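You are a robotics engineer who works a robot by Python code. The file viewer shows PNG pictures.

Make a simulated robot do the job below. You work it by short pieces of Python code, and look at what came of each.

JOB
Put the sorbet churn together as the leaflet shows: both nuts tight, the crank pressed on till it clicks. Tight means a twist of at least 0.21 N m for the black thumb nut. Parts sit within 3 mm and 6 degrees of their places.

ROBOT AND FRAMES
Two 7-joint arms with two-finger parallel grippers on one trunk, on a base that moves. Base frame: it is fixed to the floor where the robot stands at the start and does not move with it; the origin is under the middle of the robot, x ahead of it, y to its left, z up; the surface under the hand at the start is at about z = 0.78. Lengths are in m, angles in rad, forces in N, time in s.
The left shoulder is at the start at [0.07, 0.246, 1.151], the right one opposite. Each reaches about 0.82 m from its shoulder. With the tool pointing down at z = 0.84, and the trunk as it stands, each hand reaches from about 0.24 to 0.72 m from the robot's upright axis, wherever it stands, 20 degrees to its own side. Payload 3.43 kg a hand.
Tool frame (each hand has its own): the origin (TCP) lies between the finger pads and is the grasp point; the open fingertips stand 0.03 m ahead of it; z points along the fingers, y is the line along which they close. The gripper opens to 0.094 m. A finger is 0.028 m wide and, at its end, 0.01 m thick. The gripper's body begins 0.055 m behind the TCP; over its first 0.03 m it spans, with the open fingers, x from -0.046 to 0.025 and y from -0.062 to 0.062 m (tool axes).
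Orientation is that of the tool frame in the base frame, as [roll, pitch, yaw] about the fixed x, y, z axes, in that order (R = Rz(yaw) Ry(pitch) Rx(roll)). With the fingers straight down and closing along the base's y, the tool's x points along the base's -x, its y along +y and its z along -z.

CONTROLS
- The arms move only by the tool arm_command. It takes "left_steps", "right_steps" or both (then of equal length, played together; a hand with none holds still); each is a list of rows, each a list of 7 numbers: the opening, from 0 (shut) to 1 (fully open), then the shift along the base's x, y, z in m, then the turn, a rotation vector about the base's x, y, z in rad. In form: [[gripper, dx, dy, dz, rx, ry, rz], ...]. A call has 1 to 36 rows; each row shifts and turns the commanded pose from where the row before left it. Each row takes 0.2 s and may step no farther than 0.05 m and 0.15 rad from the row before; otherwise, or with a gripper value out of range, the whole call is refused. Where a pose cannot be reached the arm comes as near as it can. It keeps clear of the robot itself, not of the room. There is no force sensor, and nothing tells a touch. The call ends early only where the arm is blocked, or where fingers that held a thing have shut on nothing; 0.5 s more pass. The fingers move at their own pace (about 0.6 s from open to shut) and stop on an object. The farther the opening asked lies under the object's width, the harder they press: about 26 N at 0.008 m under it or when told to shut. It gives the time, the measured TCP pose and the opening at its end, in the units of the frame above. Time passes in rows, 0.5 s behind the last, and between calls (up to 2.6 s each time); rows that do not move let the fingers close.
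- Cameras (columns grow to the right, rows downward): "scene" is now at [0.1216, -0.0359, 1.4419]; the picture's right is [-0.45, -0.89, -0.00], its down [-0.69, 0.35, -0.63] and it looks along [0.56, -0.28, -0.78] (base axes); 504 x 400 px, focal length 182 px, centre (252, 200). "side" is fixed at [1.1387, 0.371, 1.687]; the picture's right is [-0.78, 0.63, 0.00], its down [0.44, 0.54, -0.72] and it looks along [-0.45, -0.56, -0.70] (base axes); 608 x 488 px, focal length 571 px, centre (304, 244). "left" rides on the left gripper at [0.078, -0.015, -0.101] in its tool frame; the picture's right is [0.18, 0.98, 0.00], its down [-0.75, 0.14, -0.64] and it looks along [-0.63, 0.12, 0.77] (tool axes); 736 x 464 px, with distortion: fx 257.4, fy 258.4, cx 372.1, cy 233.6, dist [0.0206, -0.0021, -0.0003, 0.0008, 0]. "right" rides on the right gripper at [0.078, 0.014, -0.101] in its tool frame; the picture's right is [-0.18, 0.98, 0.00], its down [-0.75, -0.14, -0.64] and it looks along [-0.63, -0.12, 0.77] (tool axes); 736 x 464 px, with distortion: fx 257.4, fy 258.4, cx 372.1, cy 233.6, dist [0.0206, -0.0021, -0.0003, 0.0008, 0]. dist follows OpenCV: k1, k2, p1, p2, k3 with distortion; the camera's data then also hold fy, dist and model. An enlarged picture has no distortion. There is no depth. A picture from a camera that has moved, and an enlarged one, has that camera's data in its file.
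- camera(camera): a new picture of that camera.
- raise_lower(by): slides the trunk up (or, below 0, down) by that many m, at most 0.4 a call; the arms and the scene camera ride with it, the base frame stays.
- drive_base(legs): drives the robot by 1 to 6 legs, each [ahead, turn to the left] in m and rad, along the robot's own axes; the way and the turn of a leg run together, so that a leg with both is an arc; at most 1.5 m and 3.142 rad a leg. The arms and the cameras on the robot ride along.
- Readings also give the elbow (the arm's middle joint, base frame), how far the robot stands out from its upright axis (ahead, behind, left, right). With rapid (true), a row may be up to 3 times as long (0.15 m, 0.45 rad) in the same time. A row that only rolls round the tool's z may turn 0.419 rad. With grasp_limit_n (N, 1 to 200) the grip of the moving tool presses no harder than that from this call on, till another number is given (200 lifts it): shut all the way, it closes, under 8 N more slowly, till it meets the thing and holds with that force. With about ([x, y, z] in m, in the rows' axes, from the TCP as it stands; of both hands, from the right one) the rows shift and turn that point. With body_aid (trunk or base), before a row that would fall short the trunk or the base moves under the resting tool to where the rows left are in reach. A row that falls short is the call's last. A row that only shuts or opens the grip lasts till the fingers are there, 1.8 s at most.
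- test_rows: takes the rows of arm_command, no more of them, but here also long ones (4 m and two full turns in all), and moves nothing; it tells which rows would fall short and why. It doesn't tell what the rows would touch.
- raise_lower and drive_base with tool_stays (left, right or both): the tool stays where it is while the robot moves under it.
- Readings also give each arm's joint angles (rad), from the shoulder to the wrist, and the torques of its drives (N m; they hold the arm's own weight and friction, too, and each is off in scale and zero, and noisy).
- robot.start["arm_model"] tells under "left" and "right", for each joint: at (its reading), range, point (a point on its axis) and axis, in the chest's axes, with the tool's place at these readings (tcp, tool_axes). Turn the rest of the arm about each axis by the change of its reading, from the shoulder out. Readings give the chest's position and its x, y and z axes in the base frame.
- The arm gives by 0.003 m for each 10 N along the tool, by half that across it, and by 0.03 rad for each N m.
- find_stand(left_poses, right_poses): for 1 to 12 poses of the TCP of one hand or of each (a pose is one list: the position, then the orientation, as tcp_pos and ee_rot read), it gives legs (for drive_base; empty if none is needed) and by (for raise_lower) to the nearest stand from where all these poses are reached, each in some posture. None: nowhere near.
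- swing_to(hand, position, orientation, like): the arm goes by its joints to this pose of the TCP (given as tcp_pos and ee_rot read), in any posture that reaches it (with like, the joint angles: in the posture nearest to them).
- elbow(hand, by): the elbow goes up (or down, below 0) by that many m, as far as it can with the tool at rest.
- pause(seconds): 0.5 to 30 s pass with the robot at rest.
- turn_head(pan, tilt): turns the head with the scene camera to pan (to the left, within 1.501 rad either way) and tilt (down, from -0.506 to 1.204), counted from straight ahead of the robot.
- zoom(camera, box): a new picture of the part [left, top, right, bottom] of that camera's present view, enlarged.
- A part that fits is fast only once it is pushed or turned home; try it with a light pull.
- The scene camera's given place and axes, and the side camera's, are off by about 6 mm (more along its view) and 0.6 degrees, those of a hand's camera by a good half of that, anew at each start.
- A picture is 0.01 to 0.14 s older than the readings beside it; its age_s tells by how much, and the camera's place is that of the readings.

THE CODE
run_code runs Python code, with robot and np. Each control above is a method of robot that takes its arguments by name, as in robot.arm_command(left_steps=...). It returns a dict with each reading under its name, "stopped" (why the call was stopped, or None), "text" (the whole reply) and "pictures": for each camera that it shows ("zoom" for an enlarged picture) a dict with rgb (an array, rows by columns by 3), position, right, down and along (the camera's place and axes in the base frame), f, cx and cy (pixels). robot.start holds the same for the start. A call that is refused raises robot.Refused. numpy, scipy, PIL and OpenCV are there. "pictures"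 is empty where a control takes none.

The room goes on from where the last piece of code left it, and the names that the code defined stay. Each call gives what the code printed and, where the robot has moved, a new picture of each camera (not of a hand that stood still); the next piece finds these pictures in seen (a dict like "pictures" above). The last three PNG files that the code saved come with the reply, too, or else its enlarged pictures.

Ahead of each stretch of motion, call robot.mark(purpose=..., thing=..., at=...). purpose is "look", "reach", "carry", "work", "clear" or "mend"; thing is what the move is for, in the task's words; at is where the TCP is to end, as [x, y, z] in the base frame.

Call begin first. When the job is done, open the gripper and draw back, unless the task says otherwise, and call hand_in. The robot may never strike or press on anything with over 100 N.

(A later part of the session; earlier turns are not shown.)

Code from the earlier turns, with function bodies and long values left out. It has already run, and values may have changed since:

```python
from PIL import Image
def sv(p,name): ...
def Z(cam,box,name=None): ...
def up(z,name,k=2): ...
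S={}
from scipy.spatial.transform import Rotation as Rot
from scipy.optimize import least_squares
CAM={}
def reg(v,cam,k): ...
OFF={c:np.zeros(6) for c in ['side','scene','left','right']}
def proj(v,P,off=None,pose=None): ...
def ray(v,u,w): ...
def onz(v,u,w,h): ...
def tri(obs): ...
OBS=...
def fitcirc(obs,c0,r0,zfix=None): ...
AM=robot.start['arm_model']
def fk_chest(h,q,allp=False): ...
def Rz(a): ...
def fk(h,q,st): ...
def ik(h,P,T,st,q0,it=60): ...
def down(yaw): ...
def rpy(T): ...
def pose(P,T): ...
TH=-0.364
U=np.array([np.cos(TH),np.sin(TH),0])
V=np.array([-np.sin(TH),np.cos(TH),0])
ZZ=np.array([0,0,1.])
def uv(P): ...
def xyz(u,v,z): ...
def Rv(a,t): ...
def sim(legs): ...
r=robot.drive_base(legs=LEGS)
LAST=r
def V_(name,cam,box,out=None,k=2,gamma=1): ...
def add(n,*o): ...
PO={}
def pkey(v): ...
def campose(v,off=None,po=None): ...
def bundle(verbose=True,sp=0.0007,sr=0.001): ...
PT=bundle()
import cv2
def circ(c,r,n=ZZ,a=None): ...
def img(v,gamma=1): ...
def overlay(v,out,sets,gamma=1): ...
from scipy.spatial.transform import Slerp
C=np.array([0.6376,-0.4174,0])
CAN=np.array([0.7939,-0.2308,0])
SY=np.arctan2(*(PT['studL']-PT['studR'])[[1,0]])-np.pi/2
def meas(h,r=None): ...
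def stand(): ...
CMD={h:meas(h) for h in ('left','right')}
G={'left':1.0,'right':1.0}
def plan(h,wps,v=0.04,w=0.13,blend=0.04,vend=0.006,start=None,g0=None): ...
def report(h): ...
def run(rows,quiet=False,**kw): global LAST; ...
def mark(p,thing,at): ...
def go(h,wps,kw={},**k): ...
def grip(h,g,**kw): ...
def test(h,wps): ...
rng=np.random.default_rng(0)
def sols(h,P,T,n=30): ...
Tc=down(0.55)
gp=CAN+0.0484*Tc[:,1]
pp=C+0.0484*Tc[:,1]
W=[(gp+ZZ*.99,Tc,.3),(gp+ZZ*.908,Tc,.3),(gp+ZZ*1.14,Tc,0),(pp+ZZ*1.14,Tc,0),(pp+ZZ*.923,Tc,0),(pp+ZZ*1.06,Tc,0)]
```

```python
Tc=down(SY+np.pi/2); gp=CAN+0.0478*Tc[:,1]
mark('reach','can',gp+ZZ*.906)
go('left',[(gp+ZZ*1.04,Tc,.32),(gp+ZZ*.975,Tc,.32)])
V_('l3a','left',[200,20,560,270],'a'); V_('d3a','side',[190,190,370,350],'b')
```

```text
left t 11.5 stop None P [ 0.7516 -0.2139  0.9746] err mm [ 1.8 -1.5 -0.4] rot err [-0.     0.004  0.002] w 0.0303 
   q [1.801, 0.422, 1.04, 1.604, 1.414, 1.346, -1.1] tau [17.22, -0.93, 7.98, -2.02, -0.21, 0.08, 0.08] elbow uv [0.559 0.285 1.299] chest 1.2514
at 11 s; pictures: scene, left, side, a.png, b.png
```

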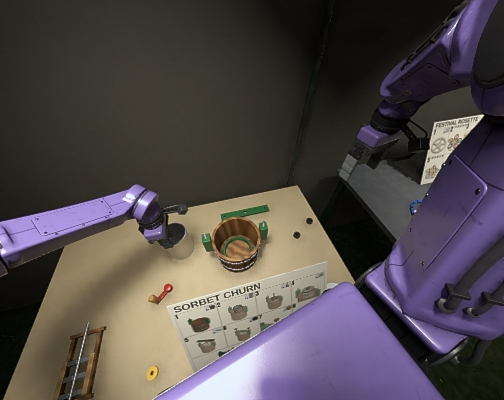

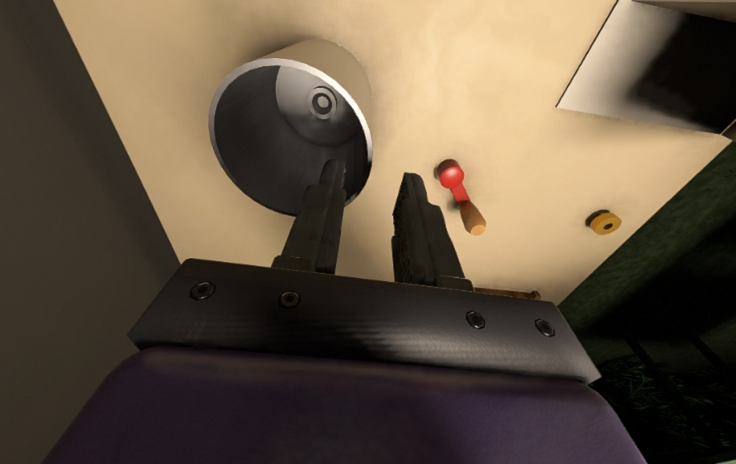

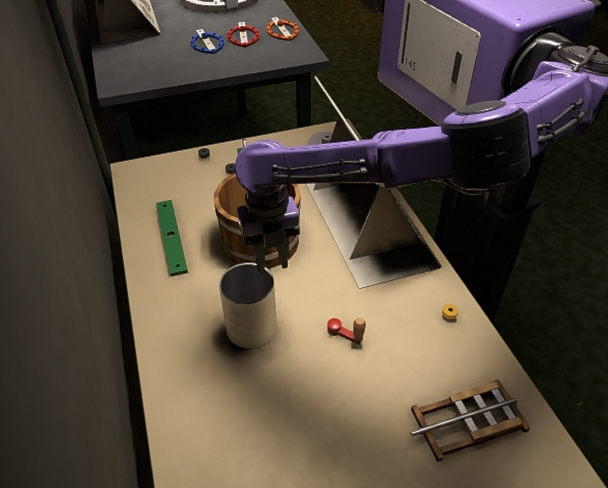

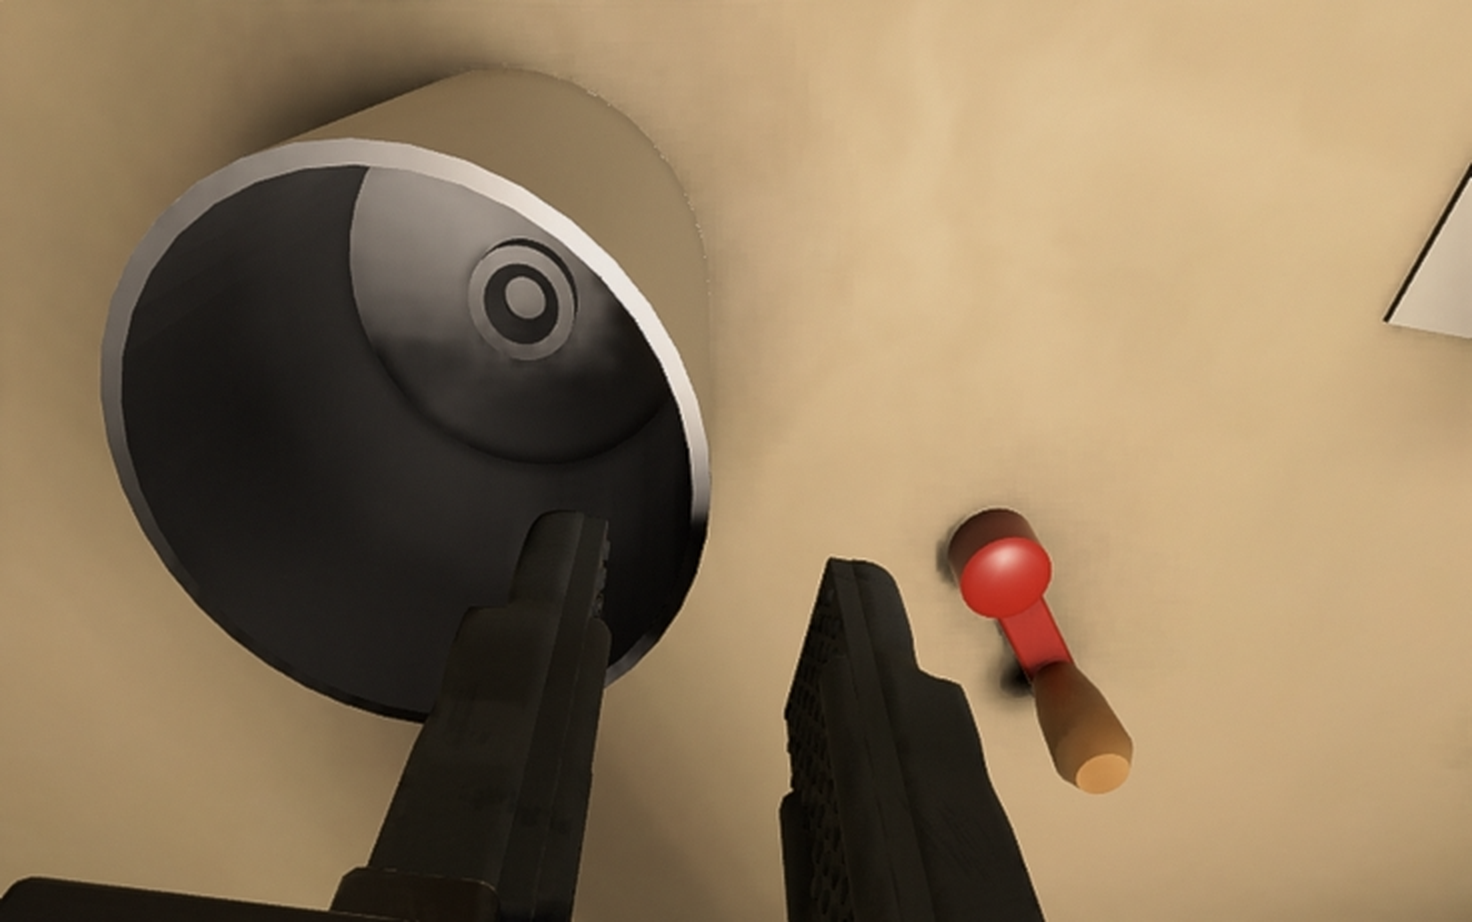

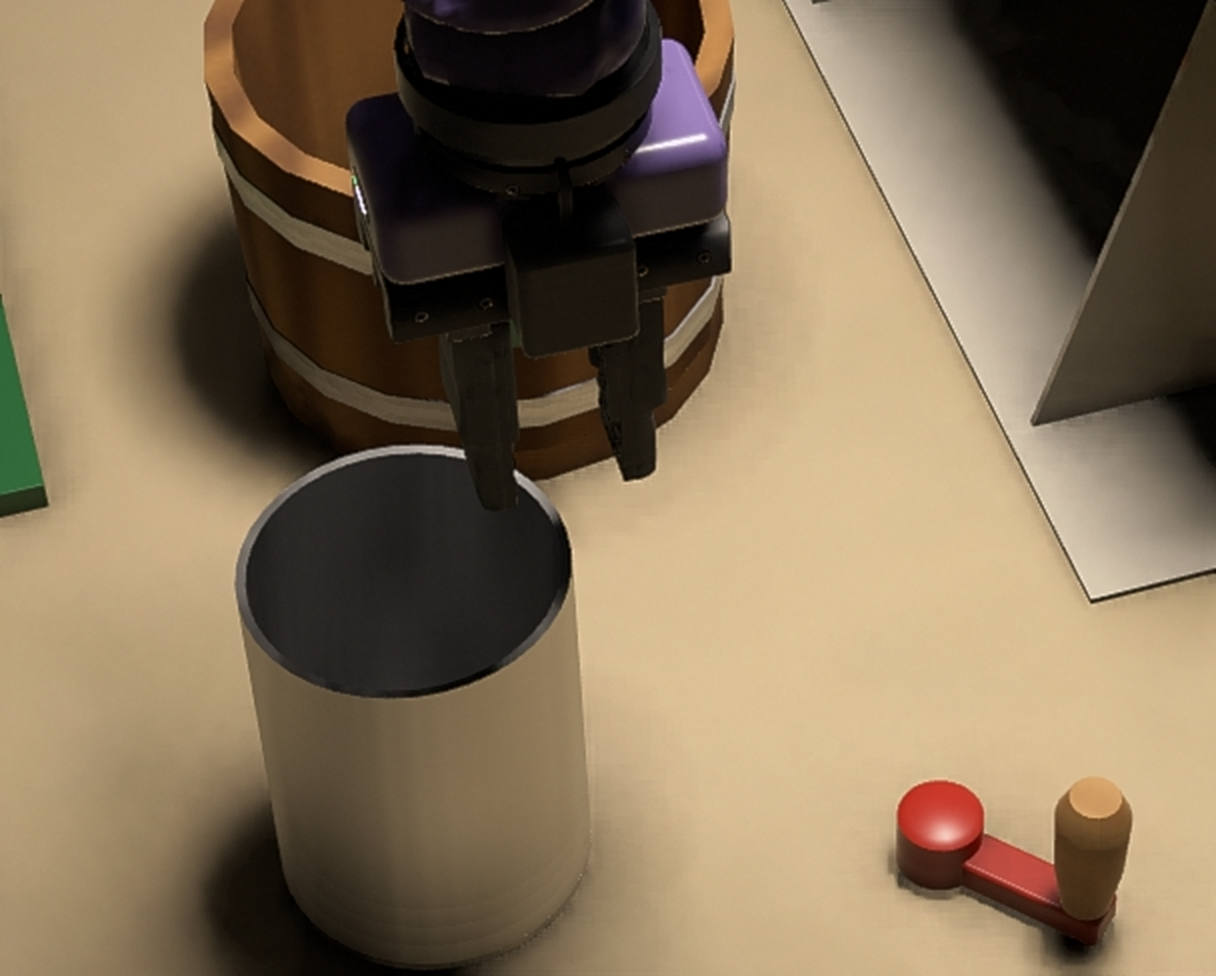

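```python
V_('l3b','left',[520,170,680,270],'a')
add('hub',('l3a',1005.5,578)); add('knob',('l3a',1102,774)); add('foot',('l3a',1387,321))
CT={'left':[], 'right':[]}
def camtool(h,z,r):
    P,T=meas(h,r); R=np.array([z['right'],z['down'],z['along']]).T
    CT[h].append(np.r_[T.T@(np.array(z['position'])-P),Rot.from_matrix(T.T@R).as_rotvec()]); return CT[h][-1]
for h in CT: print(camtool(h,robot.start['pictures'][h],robot.start))
print(camtool('left',S['l2a'],r),camtool('right',S['r2a'],r)); print(camtool('left',S['l3a'],LAST))
PT=bundle()
for n,pts,rr in [('sock outer',[(469,298),(575,307),(521,245),(525,360)],.01),('sock mouth',[(484,300),(560,307),(521,263),(524,345)],.01),('sock bottom',[(505,296),(546,299),(524,275),(526,320)],.005),('floor',[(350,250),(368,170),(390,385),(470,447),(550,463),(640,430)],.047),('rim',[(101,375),(711,490),(350,138),(235,640),(420,721),(660,640)],.05)]:
    f=lambda x:[np.linalg.norm(onz('l3a',u,w,x[0])[:2]-CAN[:2])-x[1] for u,w in pts]
    s=least_squares(f,[.8,rr]); print(n,s.x,np.abs(s.fun).max())
print('can top',fitcirc([('can',96,235),('can',467,215),('can',290,88),('can',270,371),('l2b',202,745),('l2b',517,703),('l2b',385,576),('l2b',333,873),('s2c',436,232),('s2c',721,170),('s2c',610,80),('s2c',542,327)]+[('l3a',)+p for p in [(101,375),(711,490),(350,138),(235,640),(420,721),(660,640)]],[.79,-.23,.92],.045))
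```

```text
[ 0.0767 -0.0159 -0.1005 -0.5787 -0.481   1.3259]
[ 0.0785  0.0136 -0.1002 -0.5054 -0.6078  1.6761]
[ 0.0765 -0.0154 -0.0994 -0.5815 -0.4803  1.3264] [ 0.0777  0.0148 -0.1006 -0.5035 -0.6087  1.6773]
[ 0.0787 -0.0133 -0.1013 -0.5798 -0.4802  1.3276]
cost 29.483470765306986 106
side [-0.0014  0.0025  0.002  -0.0046 -0.0043  0.0055]
scene [ 0.005   0.0016  0.011  -0.0002  0.0026 -0.0054]
left [ 0.0014  0.0008  0.0061 -0.0013 -0.0064  0.0019]
right [-0.0019  0.0033 -0.0035 -0.0001  0.002   0.0029]
('left', np.float64(0.4013)) [ 0.0003  0.0001 -0.0001  0.0003  0.0003  0.0003]
('left', np.float64(0.6158)) [-0.0003  0.     -0.0002 -0.0004 -0.0005 -0.0002]
('left', np.float64(0.7342)) [ 0.0001 -0.0001  0.0005 -0.0001 -0.0001  0.    ]
('right', np.float64(0.2577)) [-0.0005  0.0003  0.     -0.0002 -0.     -0.0001]
('right', np.float64(0.4083)) [ 0.0003 -0.0001 -0.0001  0.0002  0.0001  0.0002]
('scene', np.float64(0.1216)) [ 0.0003  0.0001  0.0001  0.0004 -0.0001 -0.0002]
('scene', np.float64(0.3472)) [-0.0002 -0.     -0.0001 -0.0004  0.0001  0.0001]
studL [ 0.6802 -0.3229  0.9895] [0.21, 0.12, 0.15, 0.12, 0.23]
studR [ 0.6003 -0.5148  0.9892] [0.17, 0.12, 0.03, 0.09]
studLb [ 0.6803 -0.3229  0.9598] [0.09, 0.32, 0.23, 0.11, 0.29]
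studRb [ 0.5997 -0.5149  0.9599] [0.18, 0.16, 0.28]
lid [ 0.2804 -0.6106  0.8089] [0.25, 0.32, 0.08]
hub [ 0.673  -0.1271  0.7989] [0.09, 0.11, 0.17, 0.05, 0.23, 0.11]
knob [ 0.6549 -0.0783  0.842 ] [0.12, 0.31, 0.46, 0.28, 0.28, 0.2]
bush [ 0.4724 -0.0087  0.7982] [0.33, 0.36, 0.15, 0.31]
leafTL [ 0.5252 -0.1593  1.0424] [0.1, 0.13, 0.11, 0.07]
leafTR [ 0.3731 -0.5501  1.0434] [0.45, 0.54, 0.16]
leafBL [ 0.3841 -0.1055  0.7825] [0.43, 0.66, 0.63]
foot [ 0.5629 -0.1744  0.7807] [0.17, 0.39, 0.26]
frTL [ 0.5074 -0.1623  1.0156] [0.35, 0.25, 0.14]
frTR [ 0.3623 -0.5374  1.0156] [0.13, 0.13]
dtip [0.7233 0.1244 0.7978] [0.22, 0.51, 0.43, 0.19]
dbot [0.5379 0.1947 0.7979] [0.79, 0.52, 0.28]
rk2 [0.5578 0.2401 0.7921] [0.04, 0.22, 0.23]
bR [ 0.7528 -0.6576  0.7896] [0.08, 0.2, 0.05, 0.21]
bM [ 0.7904 -0.5608  0.7895] [0.11, 0.19, 0.1]
bL [ 0.8284 -0.4639  0.7899] [0.14, 0.12, 0.2, 0.41]
bc1 [ 0.7636 -0.681   0.7891] [0.3, 0.07, 0.46, 0.54]
bc2 [ 0.852  -0.4544  0.7898] [0.31, 0.28, 0.12, 0.24]
nutA [ 0.5473 -0.6779  0.7962] [0.02, 0.08, 0.09]
nutB [ 0.5657 -0.7816  0.7959] [0.13, 0.18, 0.06]
sock outer [0.7932 0.0141] 0.0020695627279371572
sock mouth [0.7937 0.0102] 0.001999174430846051
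sock bottom [0.7872 0.0059] 0.002008840666725564
floor [0.7808 0.0483] 0.00328033133780644
rim [0.9143 0.0494] 0.002444238811360973
can top (array([ 0.7961, -0.2323,  0.9128,  0.0498]), np.float64(0.0006829850455367589))
at 11 s; pictures: a.png
```

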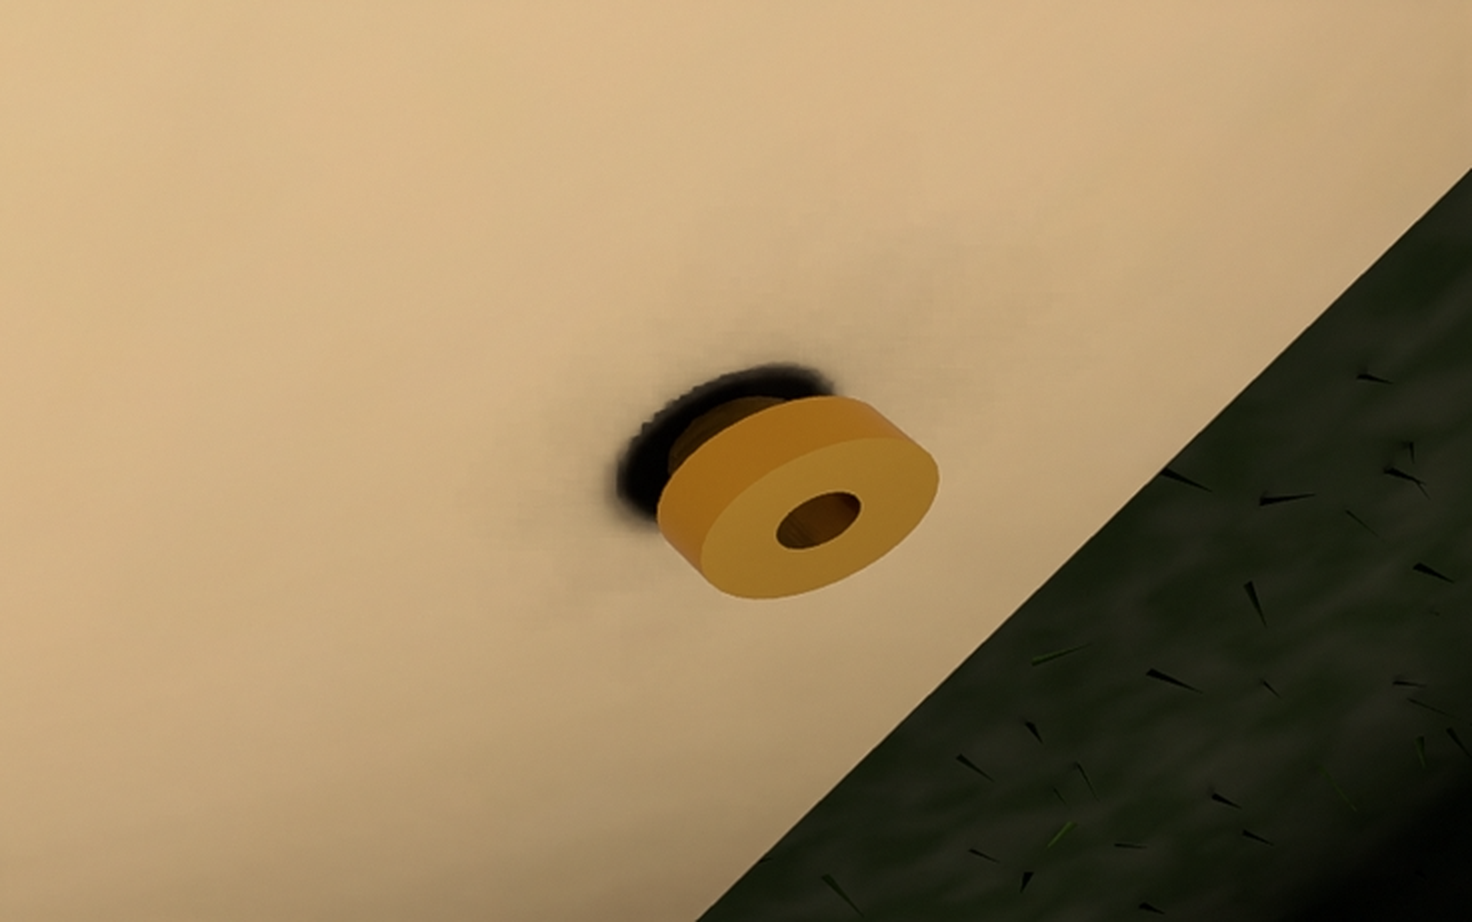

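```python
add('bush',('l3b',818.5,520.5))
NOM={'left':(np.array([.0778,-.0146,-.1006]),Rot.from_rotvec([-0.5795,-0.4806,1.3265]).as_matrix()),'right':(np.array([.0778,.0144,-.1006]),Rot.from_rotvec([-0.5047,-0.6081,1.6765]).as_matrix())}
FT=[('l3a',.0303,1,1,831,558),('l3a',.0303,-1,1,785,713),('l3a',.0303,1,-1,608,521),('l_all',.094,1,1,927,605),('l_all',.094,-1,1,847,785),('l_all',.094,1,-1,103,462),('l_all',.094,-1,-1,112,662),
('r_lid',.094,1,-1,596,625),('r_lid',.094,-1,-1,655,738),('r_lid',.094,1,1,1165,526),('r_lid',.094,-1,1,1163,673)]
def camintool(h,off=None):
    o=(off or OFF)[h]; p,R=NOM[h]; return p+R@o[:3],R@Rot.from_rotvec(o[3:]).as_matrix()
def toolray(v,u,w):
    p,R=camintool(CAM[v][0]); z=S[v];k=CAM[v][1]
    d=R@np.array([(u/k-z['cx'])/z['f'],(w/k-z['cy'])/z['f'],1]); return p,d/np.linalg.norm(d)
for v,o,sx,sy,u,w in FT:
    p,d=toolray(v,u,w); print(v,sx,sy,p+d*(0.03-p[2])/d[2],p+d*(sy*o/2-p[1])/d[1])
V_('l3c','left',[300,145,470,265],'a',gamma=.5); V_('d3b','side',[232,205,317,275],'b',gamma=.5); V_('r3c','right',[230,140,520,290],'c',gamma=.5)
```

```text
l3a 1 1 [0.0143 0.0158 0.03  ] [0.0156 0.0151 0.0271]
l3a -1 1 [-0.0134  0.0155  0.03  ] [-0.0122  0.0151  0.0283]
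l3a 1 -1 [ 0.0142 -0.0162  0.03  ] [ 0.03   -0.0152 -0.0036]
l_all 1 1 [0.0142 0.0469 0.03  ] [0.0141 0.047  0.0302]
l_all -1 1 [-0.0127  0.0469  0.03  ] [-0.0127  0.047   0.0301]
l_all 1 -1 [ 0.0146 -0.0476  0.03  ] [ 0.0156 -0.047   0.0277]
l_all -1 -1 [-0.0109 -0.0475  0.03  ] [-0.0096 -0.047   0.028 ]
r_lid 1 -1 [ 0.0128 -0.0484  0.03  ] [ 0.0143 -0.047   0.0268]
r_lid -1 -1 [-0.0117 -0.0467  0.03  ] [-0.0121 -0.047   0.0306]
r_lid 1 1 [0.0126 0.0464 0.03  ] [0.0115 0.047  0.0322]
r_lid -1 1 [-0.015   0.0465  0.03  ] [-0.0163  0.047   0.0319]
at 11 s; pictures: a.png, b.png, c.png
```

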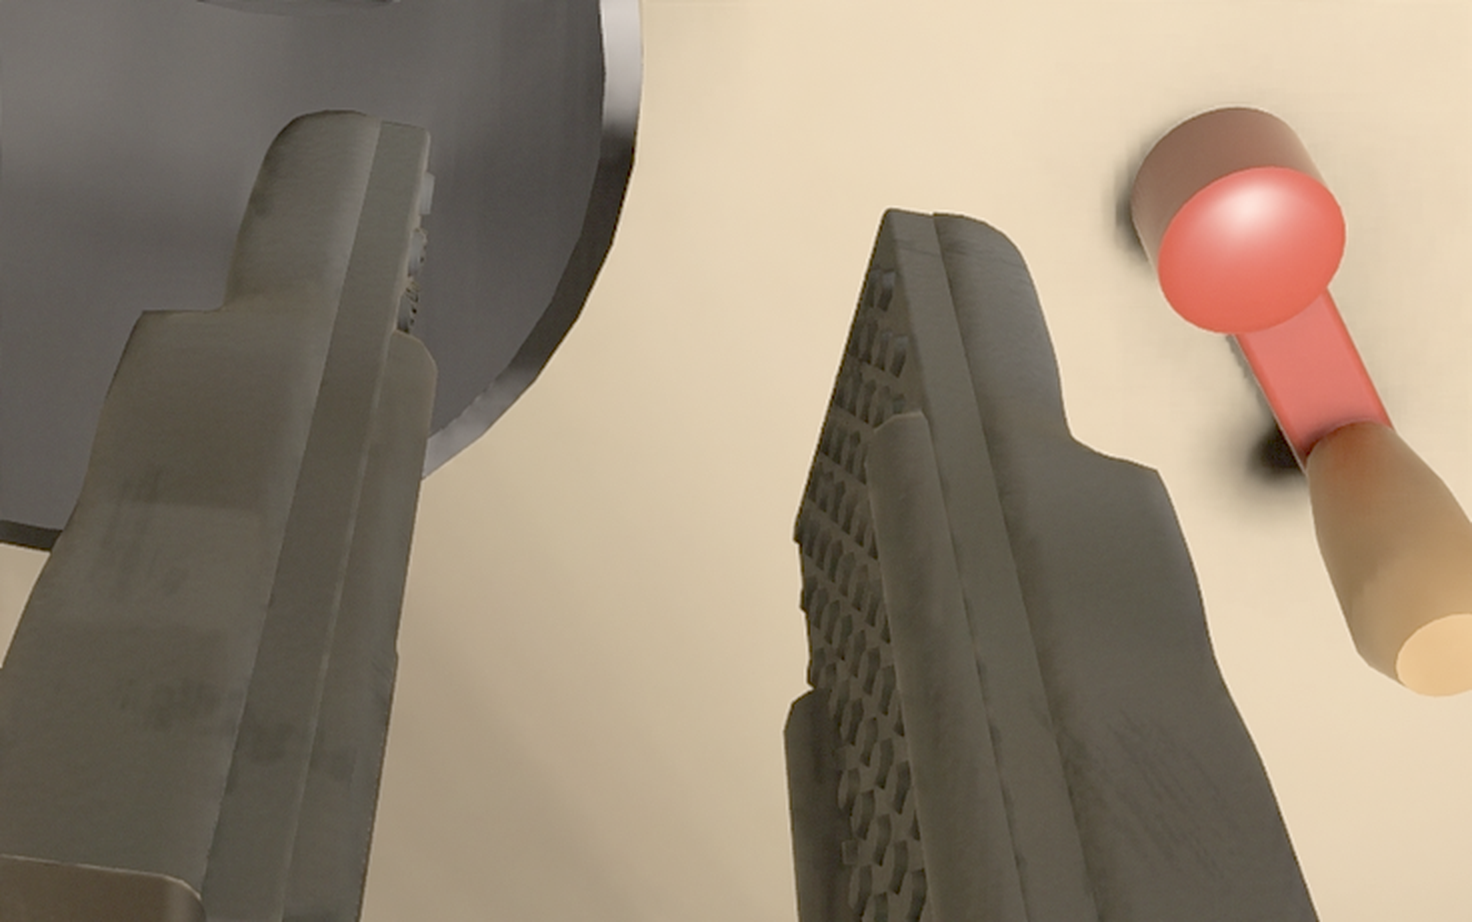

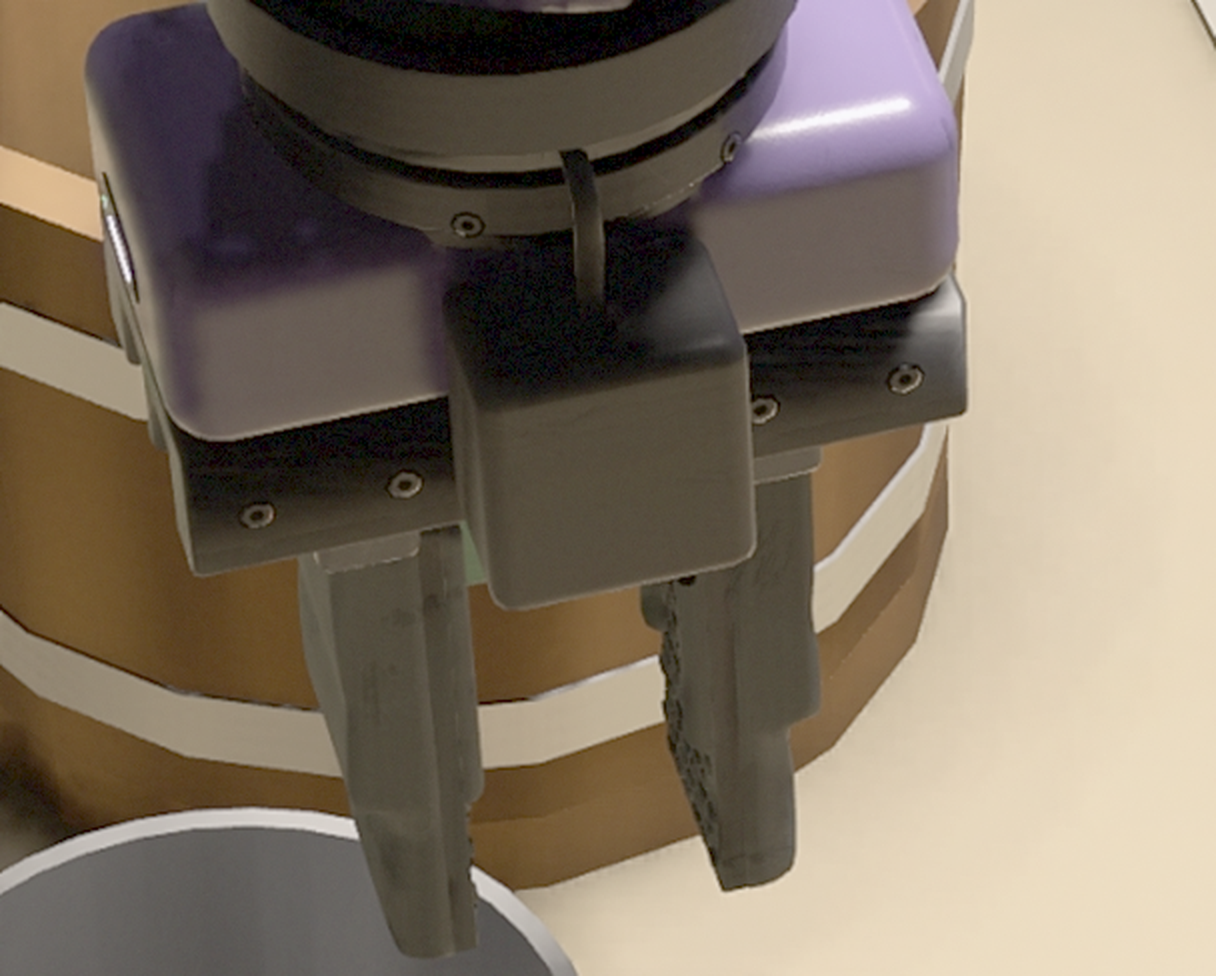

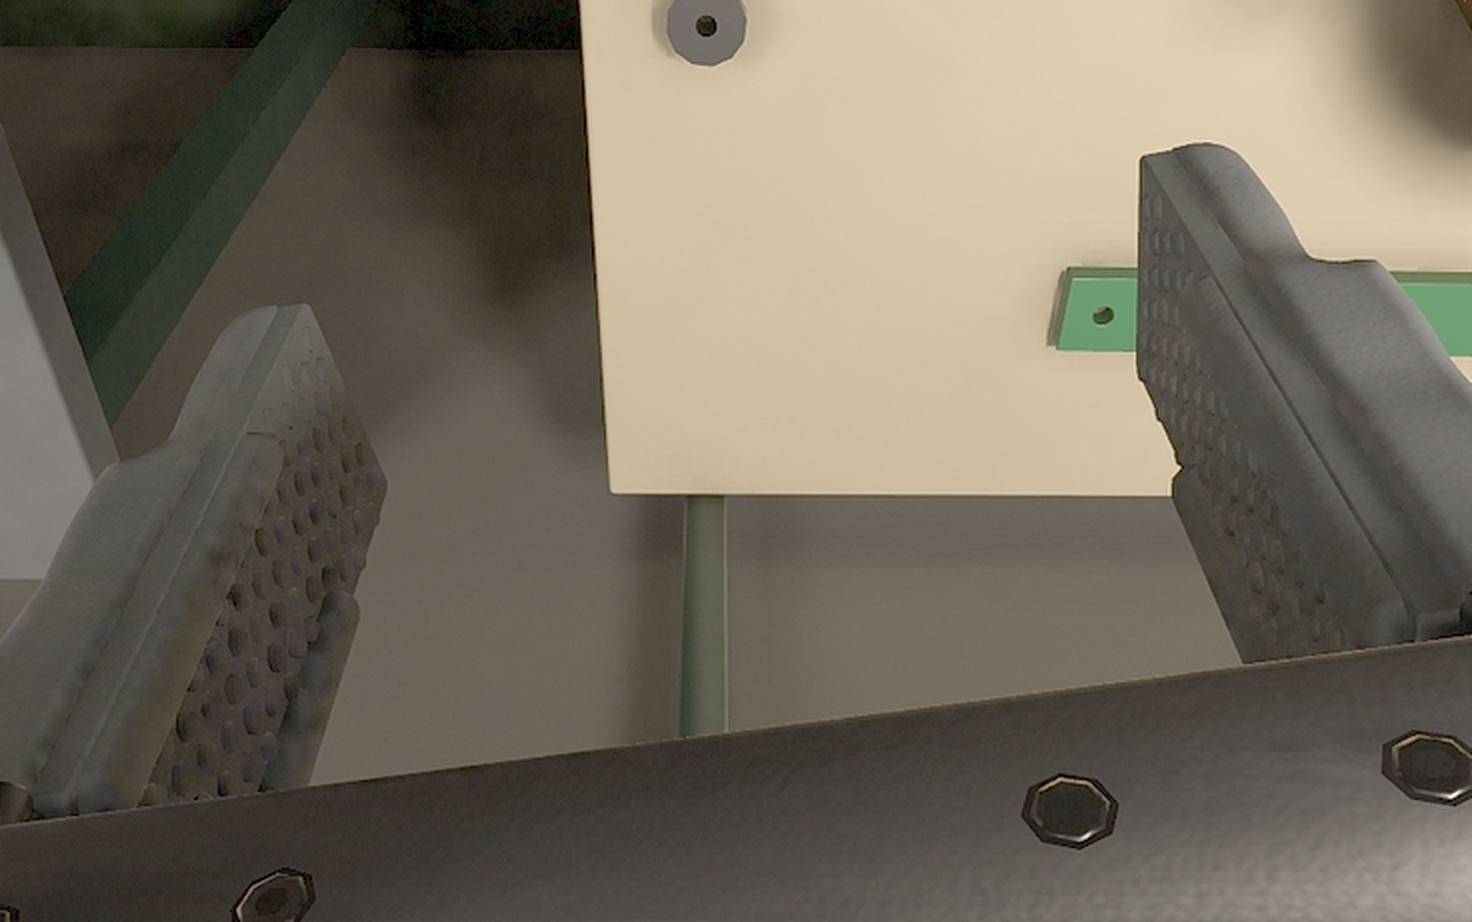

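```python
V_('l3s','left',[180,200,570,400],'a',gamma=.5); V_('r3s','right',[180,200,570,400],'b',gamma=.5)
```

```text
at 11 s; pictures: a.png, b.png
```

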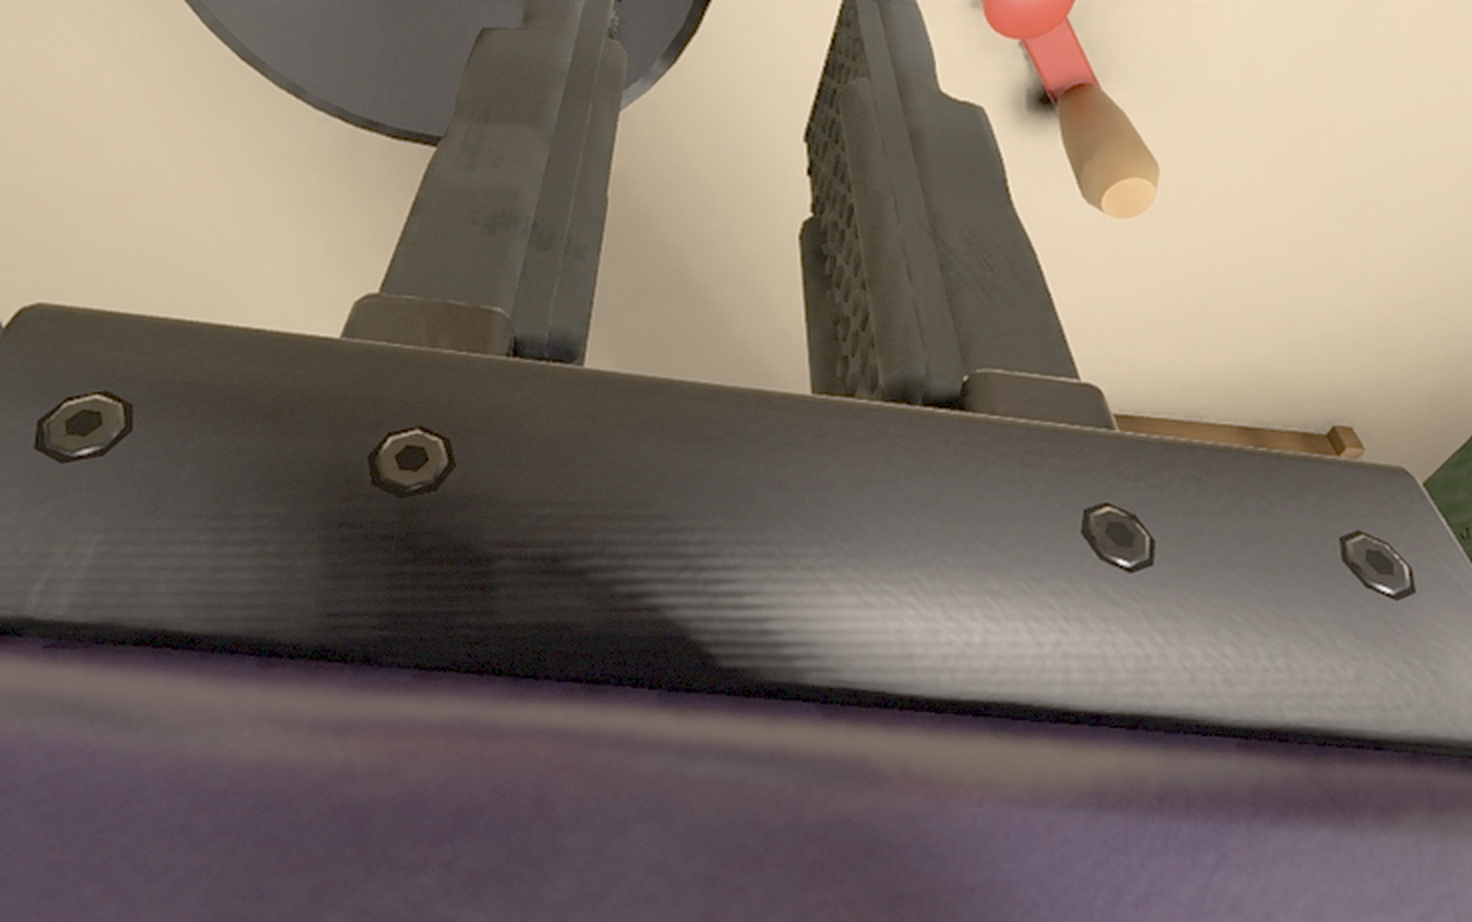

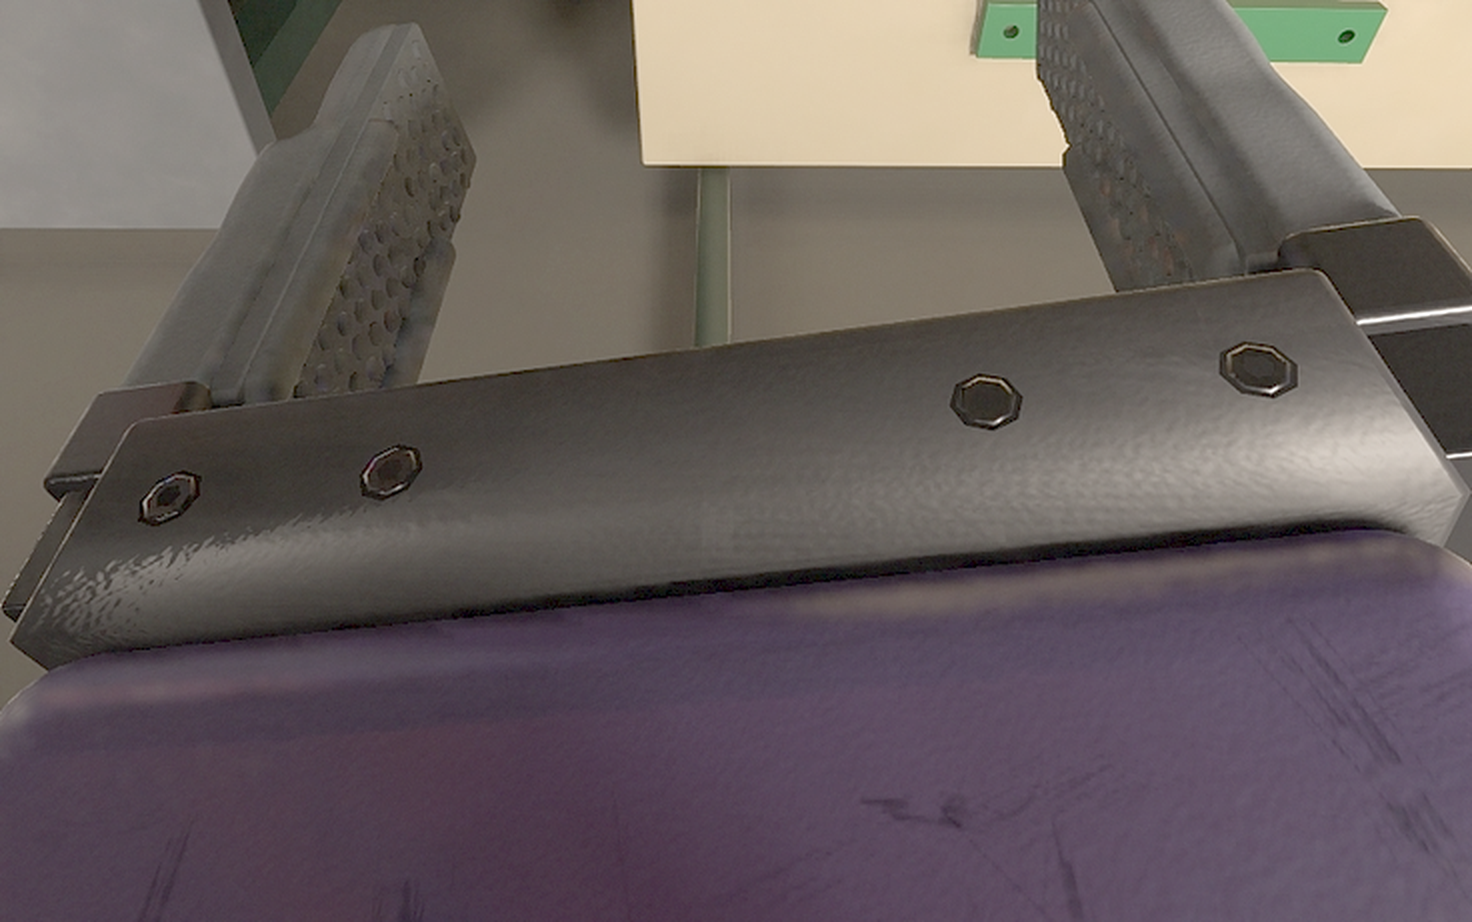

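```python
GP=np.array([.02,.025,.045,-.063,.0137,.0005,.03])  # screw x,y1,y2,z ; tip half width, extra y, tip z
def gpt(kind,g):
    if kind[0]=='s': return np.array([kind[1]*g[0],np.sign(kind[2])*g[abs(kind[2])],g[3]])
    return np.array([kind[1]*g[4],kind[2]*(kind[3]/2+g[5]),g[6]])
# (view, hand view giving the tool pose, kind, u, w)
TO=[('l3s','l3s',('s',1,-2),84,426),('l3s','l3s',('s',1,-1),411.5,461),('l3s','l3s',('s',1,1),1118,537),('l3s','l3s',('s',1,2),1377.5,565),
('r3s','r3s',('s',1,-2),170,497.5),('r3s','r3s',('s',1,-1),390.5,471.5),('r3s','r3s',('s',1,1),986,401),('r3s','r3s',('s',1,2),1258.5,369),
('d3b','l3s',('s',-1,-2),257,515),('d3b','l3s',('s',-1,-1),404.5,484),('d3b','l3s',('s',-1,1),762,409),('d3b','l3s',('s',-1,2),905,379),
('d3b','l3s',('t',-1,1,.0303),724,891),('d3b','l3s',('t',-1,-1,.0303),477,947),
('l3c','l3c',('t',1,1,.0303),886,208),('l3c','l3c',('t',-1,1,.0303),793,537),('l3c','l3c',('t',1,-1,.0303),431,128),
('l_all','l_all',('t',1,1,.094),927,605),('l_all','l_all',('t',1,-1,.094),103,462),
('r3c','r3c',('t',1,-1,.094),306,303),('r3c','r3c',('t',1,1,.094),1141,156),('r3c','r3c',('t',-1,-1,.094),387,486),('r3c','r3c',('t',-1,1,.094),1137,375)]
def toolpose(v,po=None):
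    h=CAM[v][0]; p,R=campose(v,{h:np.zeros(6)},po); T=R@NOM[h][1].T; return p-T@NOM[h][0],T
def bundle(verbose=True,sp=0.0005,sr=0.0008):
    global GP
    names=[n for n in OBS if len(OBS[n])>1]; cams=list(OFF)
    views=sorted(set(o[0] for n in names for o in OBS[n]))
    keys=sorted(set(pkey(v) for v in views+[t[0] for t in TO]+[t[1] for t in TO] if CAM[v][0]!='side'))
    x0=np.concatenate([OFF[c] for c in cams]+[PO.get(k,np.zeros(6)) for k in keys]+[GP]+[tri(OBS[n])[0] for n in names]); n0=6*(len(cams)+len(keys))+7
    by={v:[(j,u,w) for j,n in enumerate(names) for vv,u,w in OBS[n] if vv==v] for v in views}
    def res(x):
        off={c:x[6*i:6*i+6] for i,c in enumerate(cams)}; po={k:x[24+6*i:30+6*i] for i,k in enumerate(keys)}; r=[]; g=x[n0-7:n0]
        for c in cams:
            s=1 if c in('side','scene') else 0.55
            r+=list(off[c]/(s*np.array([.004,.004,.008,.007,.007,.007])))
        for k in keys: r+=list(po[k]/np.array([sp]*3+[sr]*3))
        r+=list((g[4:]-[.0138,.0005,.03])/.0004)
        Pts=x[n0:].reshape(-1,3)
        for v in views:
            ps=campose(v,off,po); a=np.array(by[v]); P=Pts[a[:,0].astype(int)]
            sig=np.hypot(1.0,S[v]['f']*CAM[v][1]*0.0002/np.linalg.norm(P-ps[0],axis=1))
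            r+=list(((proj(v,P,pose=ps)-a[:,1:])/sig[:,None]).ravel())
        cp={v:campose(v,off,po) for v in set(t[0] for t in TO)}; tp={v:toolpose(v,po) for v in set(t[1] for t in TO)}
        for v,hv,kind,u,w in TO:
            P=tp[hv][0]+tp[hv][1]@gpt(kind,g)
            sig=np.hypot(1.0,S[v]['f']*CAM[v][1]*(.00012 if kind[0]=='s' else .0004)/np.linalg.norm(P-cp[v][0]))
            r+=list((proj(v,P,pose=cp[v])-[u,w])/sig)
        return np.array(r)
    s=least_squares(res,x0,loss='soft_l1',x_scale=0.01,max_nfev=15)
    for i,c in enumerate(cams): OFF[c]=s.x[6*i:6*i+6]
    for i,k in enumerate(keys): PO[k]=s.x[24+6*i:30+6*i]
    GP=s.x[n0-7:n0]
    PT={n:s.x[n0+3*j:][:3] for j,n in enumerate(names)}
    print('cost',s.cost,len(s.fun)-len(x0),'GP',GP)
    if verbose:
        print(s.fun[-2*len(TO):].round(1))
        for c in cams: print(c,OFF[c])
        for k in keys: print(k[0],k[1],PO[k])
        for n in names: print(n,PT[n],[float(e) for e in tri(OBS[n])[1]])
    return PT
import time; t0=time.time(); PT=bundle(); print(time.time()-t0)
print('tool',toolpose('l3s')[0],toolpose('l3s',{})[0],CMD['left'][0],Rot.from_matrix(toolpose('l3s')[1]@Tc.T).as_rotvec())
cobs=[('can',96,235),('can',467,215),('can',290,88),('can',270,371),('l2b',202,745),('l2b',517,703),('l2b',385,576),('l2b',333,873),('s2c',436,232),('s2c',721,170),('s2c',610,80),('s2c',542,327)]+[('l3a',)+p for p in [(101,375),(711,490),(350,138),(235,640),(420,721),(660,640)]]
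cf=fitcirc(cobs,[.79,-.23,.92],.045); print('can top',cf); CAN=np.r_[cf[0][:2],0]
for n,pts,rr in [('sock outer',[(469,298),(575,307),(521,245),(525,360)],.01),('sock mouth',[(484,300),(560,307),(521,263),(524,345)],.01),('sock bottom',[(505,296),(546,299),(524,275),(526,320)],.005),('floor',[(350,250),(368,170),(390,385),(470,447),(550,463),(640,430)],.047)]:
    f=lambda x:[np.linalg.norm(onz('l3a',u,w,x[0])[:2]-CAN[:2])-x[1] for u,w in pts]
    s=least_squares(f,[.8,rr]); print(n,s.x,np.abs(s.fun).max())
```

```text
cost 54.68634879833879 150 GP [ 0.0228  0.0219  0.0398 -0.0618  0.0139  0.0005  0.03  ]
[ 0.5  0.3 -0.1  0.3 -0.8  0.1 -1.4 -0.  -0.3  0.7  0.2  0.3  0.5 -0.1  0.2 -0.4 -1.4 -0.5  0.2 -0.6  2.1 -0.6  4.3 -0.9  0.   0.9  2.3 -0.1  0.1  0.3  0.3
 -0.9  0.8  0.9  1.2  0.  -0.2  0.7 -1.6 -0.1 -0.8 -0.2 -0.8  1.8 -0.7 -0.4]
side [-0.0011  0.0019  0.0019 -0.005  -0.0044  0.0057]
scene [ 0.0049  0.0016  0.011  -0.0001  0.0026 -0.0053]
left [ 0.0015  0.001   0.0065 -0.0012 -0.0058  0.0021]
right [-0.0006  0.0024 -0.0043 -0.0006  0.0011  0.0028]
left 0.4013 [ 0.0001 -0.     -0.0003  0.0003  0.0002  0.0003]
left 0.6158 [-0.0004 -0.0001 -0.0005 -0.0002 -0.0008 -0.0002]
left 0.7342 [-0.0003 -0.0005  0.0017  0.0003  0.0005  0.0002]
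right 0.2577 [-0.0012  0.001   0.0003 -0.0005 -0.0004  0.    ]
right 0.4083 [-0.0002  0.0003  0.0002 -0.0001 -0.0002  0.0002]
right 0.4089 [-0.  0. -0.  0.  0.  0.]
scene 0.1216 [ 0.0003  0.      0.0001  0.0004 -0.     -0.0002]
scene 0.3472 [-0.0002  0.     -0.0001 -0.0004  0.0001  0.0002]
studL [ 0.6802 -0.3228  0.9895] [0.32, 0.11, 0.3, 0.26, 0.24]
studR [ 0.6001 -0.5146  0.9893] [0.21, 0.14, 0.15, 0.11]
studLb [ 0.6802 -0.3228  0.9599] [0.18, 0.34, 0.19, 0.13, 0.29]
studRb [ 0.5996 -0.5148  0.96  ] [0.19, 0.15, 0.27]
lid [ 0.2802 -0.6105  0.8089] [0.22, 0.36, 0.18]
hub [ 0.673 -0.127  0.799] [0.2, 0.11, 0.21, 0.12, 0.28, 0.39]
knob [ 0.6549 -0.0783  0.8419] [0.46, 0.33, 0.41, 0.21, 0.32, 0.5]
bush [ 0.4727 -0.0085  0.7978] [0.67, 0.37, 0.14, 0.34, 0.44]
leafTL [ 0.5251 -0.1592  1.0425] [0.09, 0.13, 0.17, 0.14]
leafTR [ 0.373  -0.5499  1.0433] [0.44, 0.56, 0.2]
leafBL [ 0.3841 -0.1055  0.7825] [0.39, 0.55, 0.52]
foot [ 0.5632 -0.1741  0.7805] [0.43, 0.32, 0.36]
frTL [ 0.5074 -0.1621  1.0157] [0.32, 0.19, 0.2]
frTR [ 0.3622 -0.5372  1.0156] [0.07, 0.07]
dtip [0.7233 0.1244 0.798 ] [0.16, 0.52, 0.47, 0.14]
dbot [0.5379 0.1947 0.798 ] [0.88, 0.52, 0.38]
rk2 [0.5578 0.2402 0.7923] [0.1, 0.2, 0.21]
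bR [ 0.7528 -0.6575  0.7896] [0.02, 0.24, 0.0, 0.23]
bM [ 0.7904 -0.5606  0.7896] [0.14, 0.2, 0.07]
bL [ 0.8283 -0.4639  0.7899] [0.09, 0.16, 0.2, 0.42]
bc1 [ 0.7636 -0.681   0.7889] [0.36, 0.19, 0.51, 0.53]
bc2 [ 0.8519 -0.4543  0.7898] [0.28, 0.27, 0.04, 0.2]
nutA [ 0.5472 -0.6777  0.7963] [0.04, 0.02, 0.05]
nutB [ 0.5656 -0.7815  0.796 ] [0.1, 0.11, 0.03]
1.9772627353668213
tool [ 0.7504 -0.2136  0.9736] [ 0.75   -0.2142  0.9753] [ 0.7498 -0.2124  0.975 ] [-0.0006  0.0055  0.0012]
can top (array([ 0.7959, -0.2323,  0.9128,  0.0497]), np.float64(0.0007146633699545019))
sock outer [0.7919 0.014 ] 0.0004921879579505972
sock mouth [0.7924 0.01  ] 0.0004957166958934039
sock bottom [0.7852 0.0055] 0.00038838371692434884
floor [0.7861 0.0459] 0.0008038779978696772
at 11 s; pictures: none, as the robot has not moved
```

```python
PT=bundle(False,.001,.0015); cf=fitcirc(cobs,[.79,-.23,.92],.045); CAN=np.r_[cf[0][:2],0]; print(cf,toolpose('l3s')[0])
C=(PT['studL']+PT['studR']+PT['studLb']+PT['studRb'])/4*[1,1,0]; print('C',C,PT['studL'],PT['bM'])
CMD['left']=toolpose('l3s')
gp=CAN+0.0478*Tc[:,1]
mark('reach','can',gp+ZZ*.905)
go('left',[(gp+ZZ*.905,Tc,.32)])
grip('left',0)
V_('l4a','left',[80,0,560,300],'a'); V_('d4a','side',[190,210,370,370],'b')
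```

```text
cost 33.57365032336662 150 GP [ 0.0242  0.0216  0.0393 -0.0632  0.014   0.0007  0.03  ]
(array([ 0.7957, -0.2321,  0.9138,  0.0498]), np.float64(0.0006536476677883804)) [ 0.7503 -0.2136  0.9744]
C [ 0.6396 -0.4183  0.    ] [ 0.6797 -0.3224  0.9905] [ 0.7902 -0.5604  0.7908]
left t 12.9 stop None P [ 0.7529 -0.2129  0.9052] err mm [1.3 0.8 0.2] rot err [ 0.    -0.007  0.001] w 0.0303 
   q [1.662, 0.374, 1.002, 1.515, 1.356, 1.225, -1.047] tau [17.68, -0.63, 7.54, -1.33, -0.23, 0.06, 0.1] elbow uv [0.57  0.275 1.258] chest 1.2514
left t 13.7 stop None P [ 0.7529 -0.2129  0.9057] err mm [1.3 0.8 0.7] rot err [ 0.    -0.007 -0.001] w 0.0071 
   q [1.663, 0.375, 1.002, 1.518, 1.356, 1.225, -1.047] tau [17.43, -0.46, 7.13, -1.01, 0.0, 0.39, 0.06] elbow uv [0.572 0.275 1.261] chest 1.2515
at 14 s; pictures: scene, left, side, a.png, b.png
```

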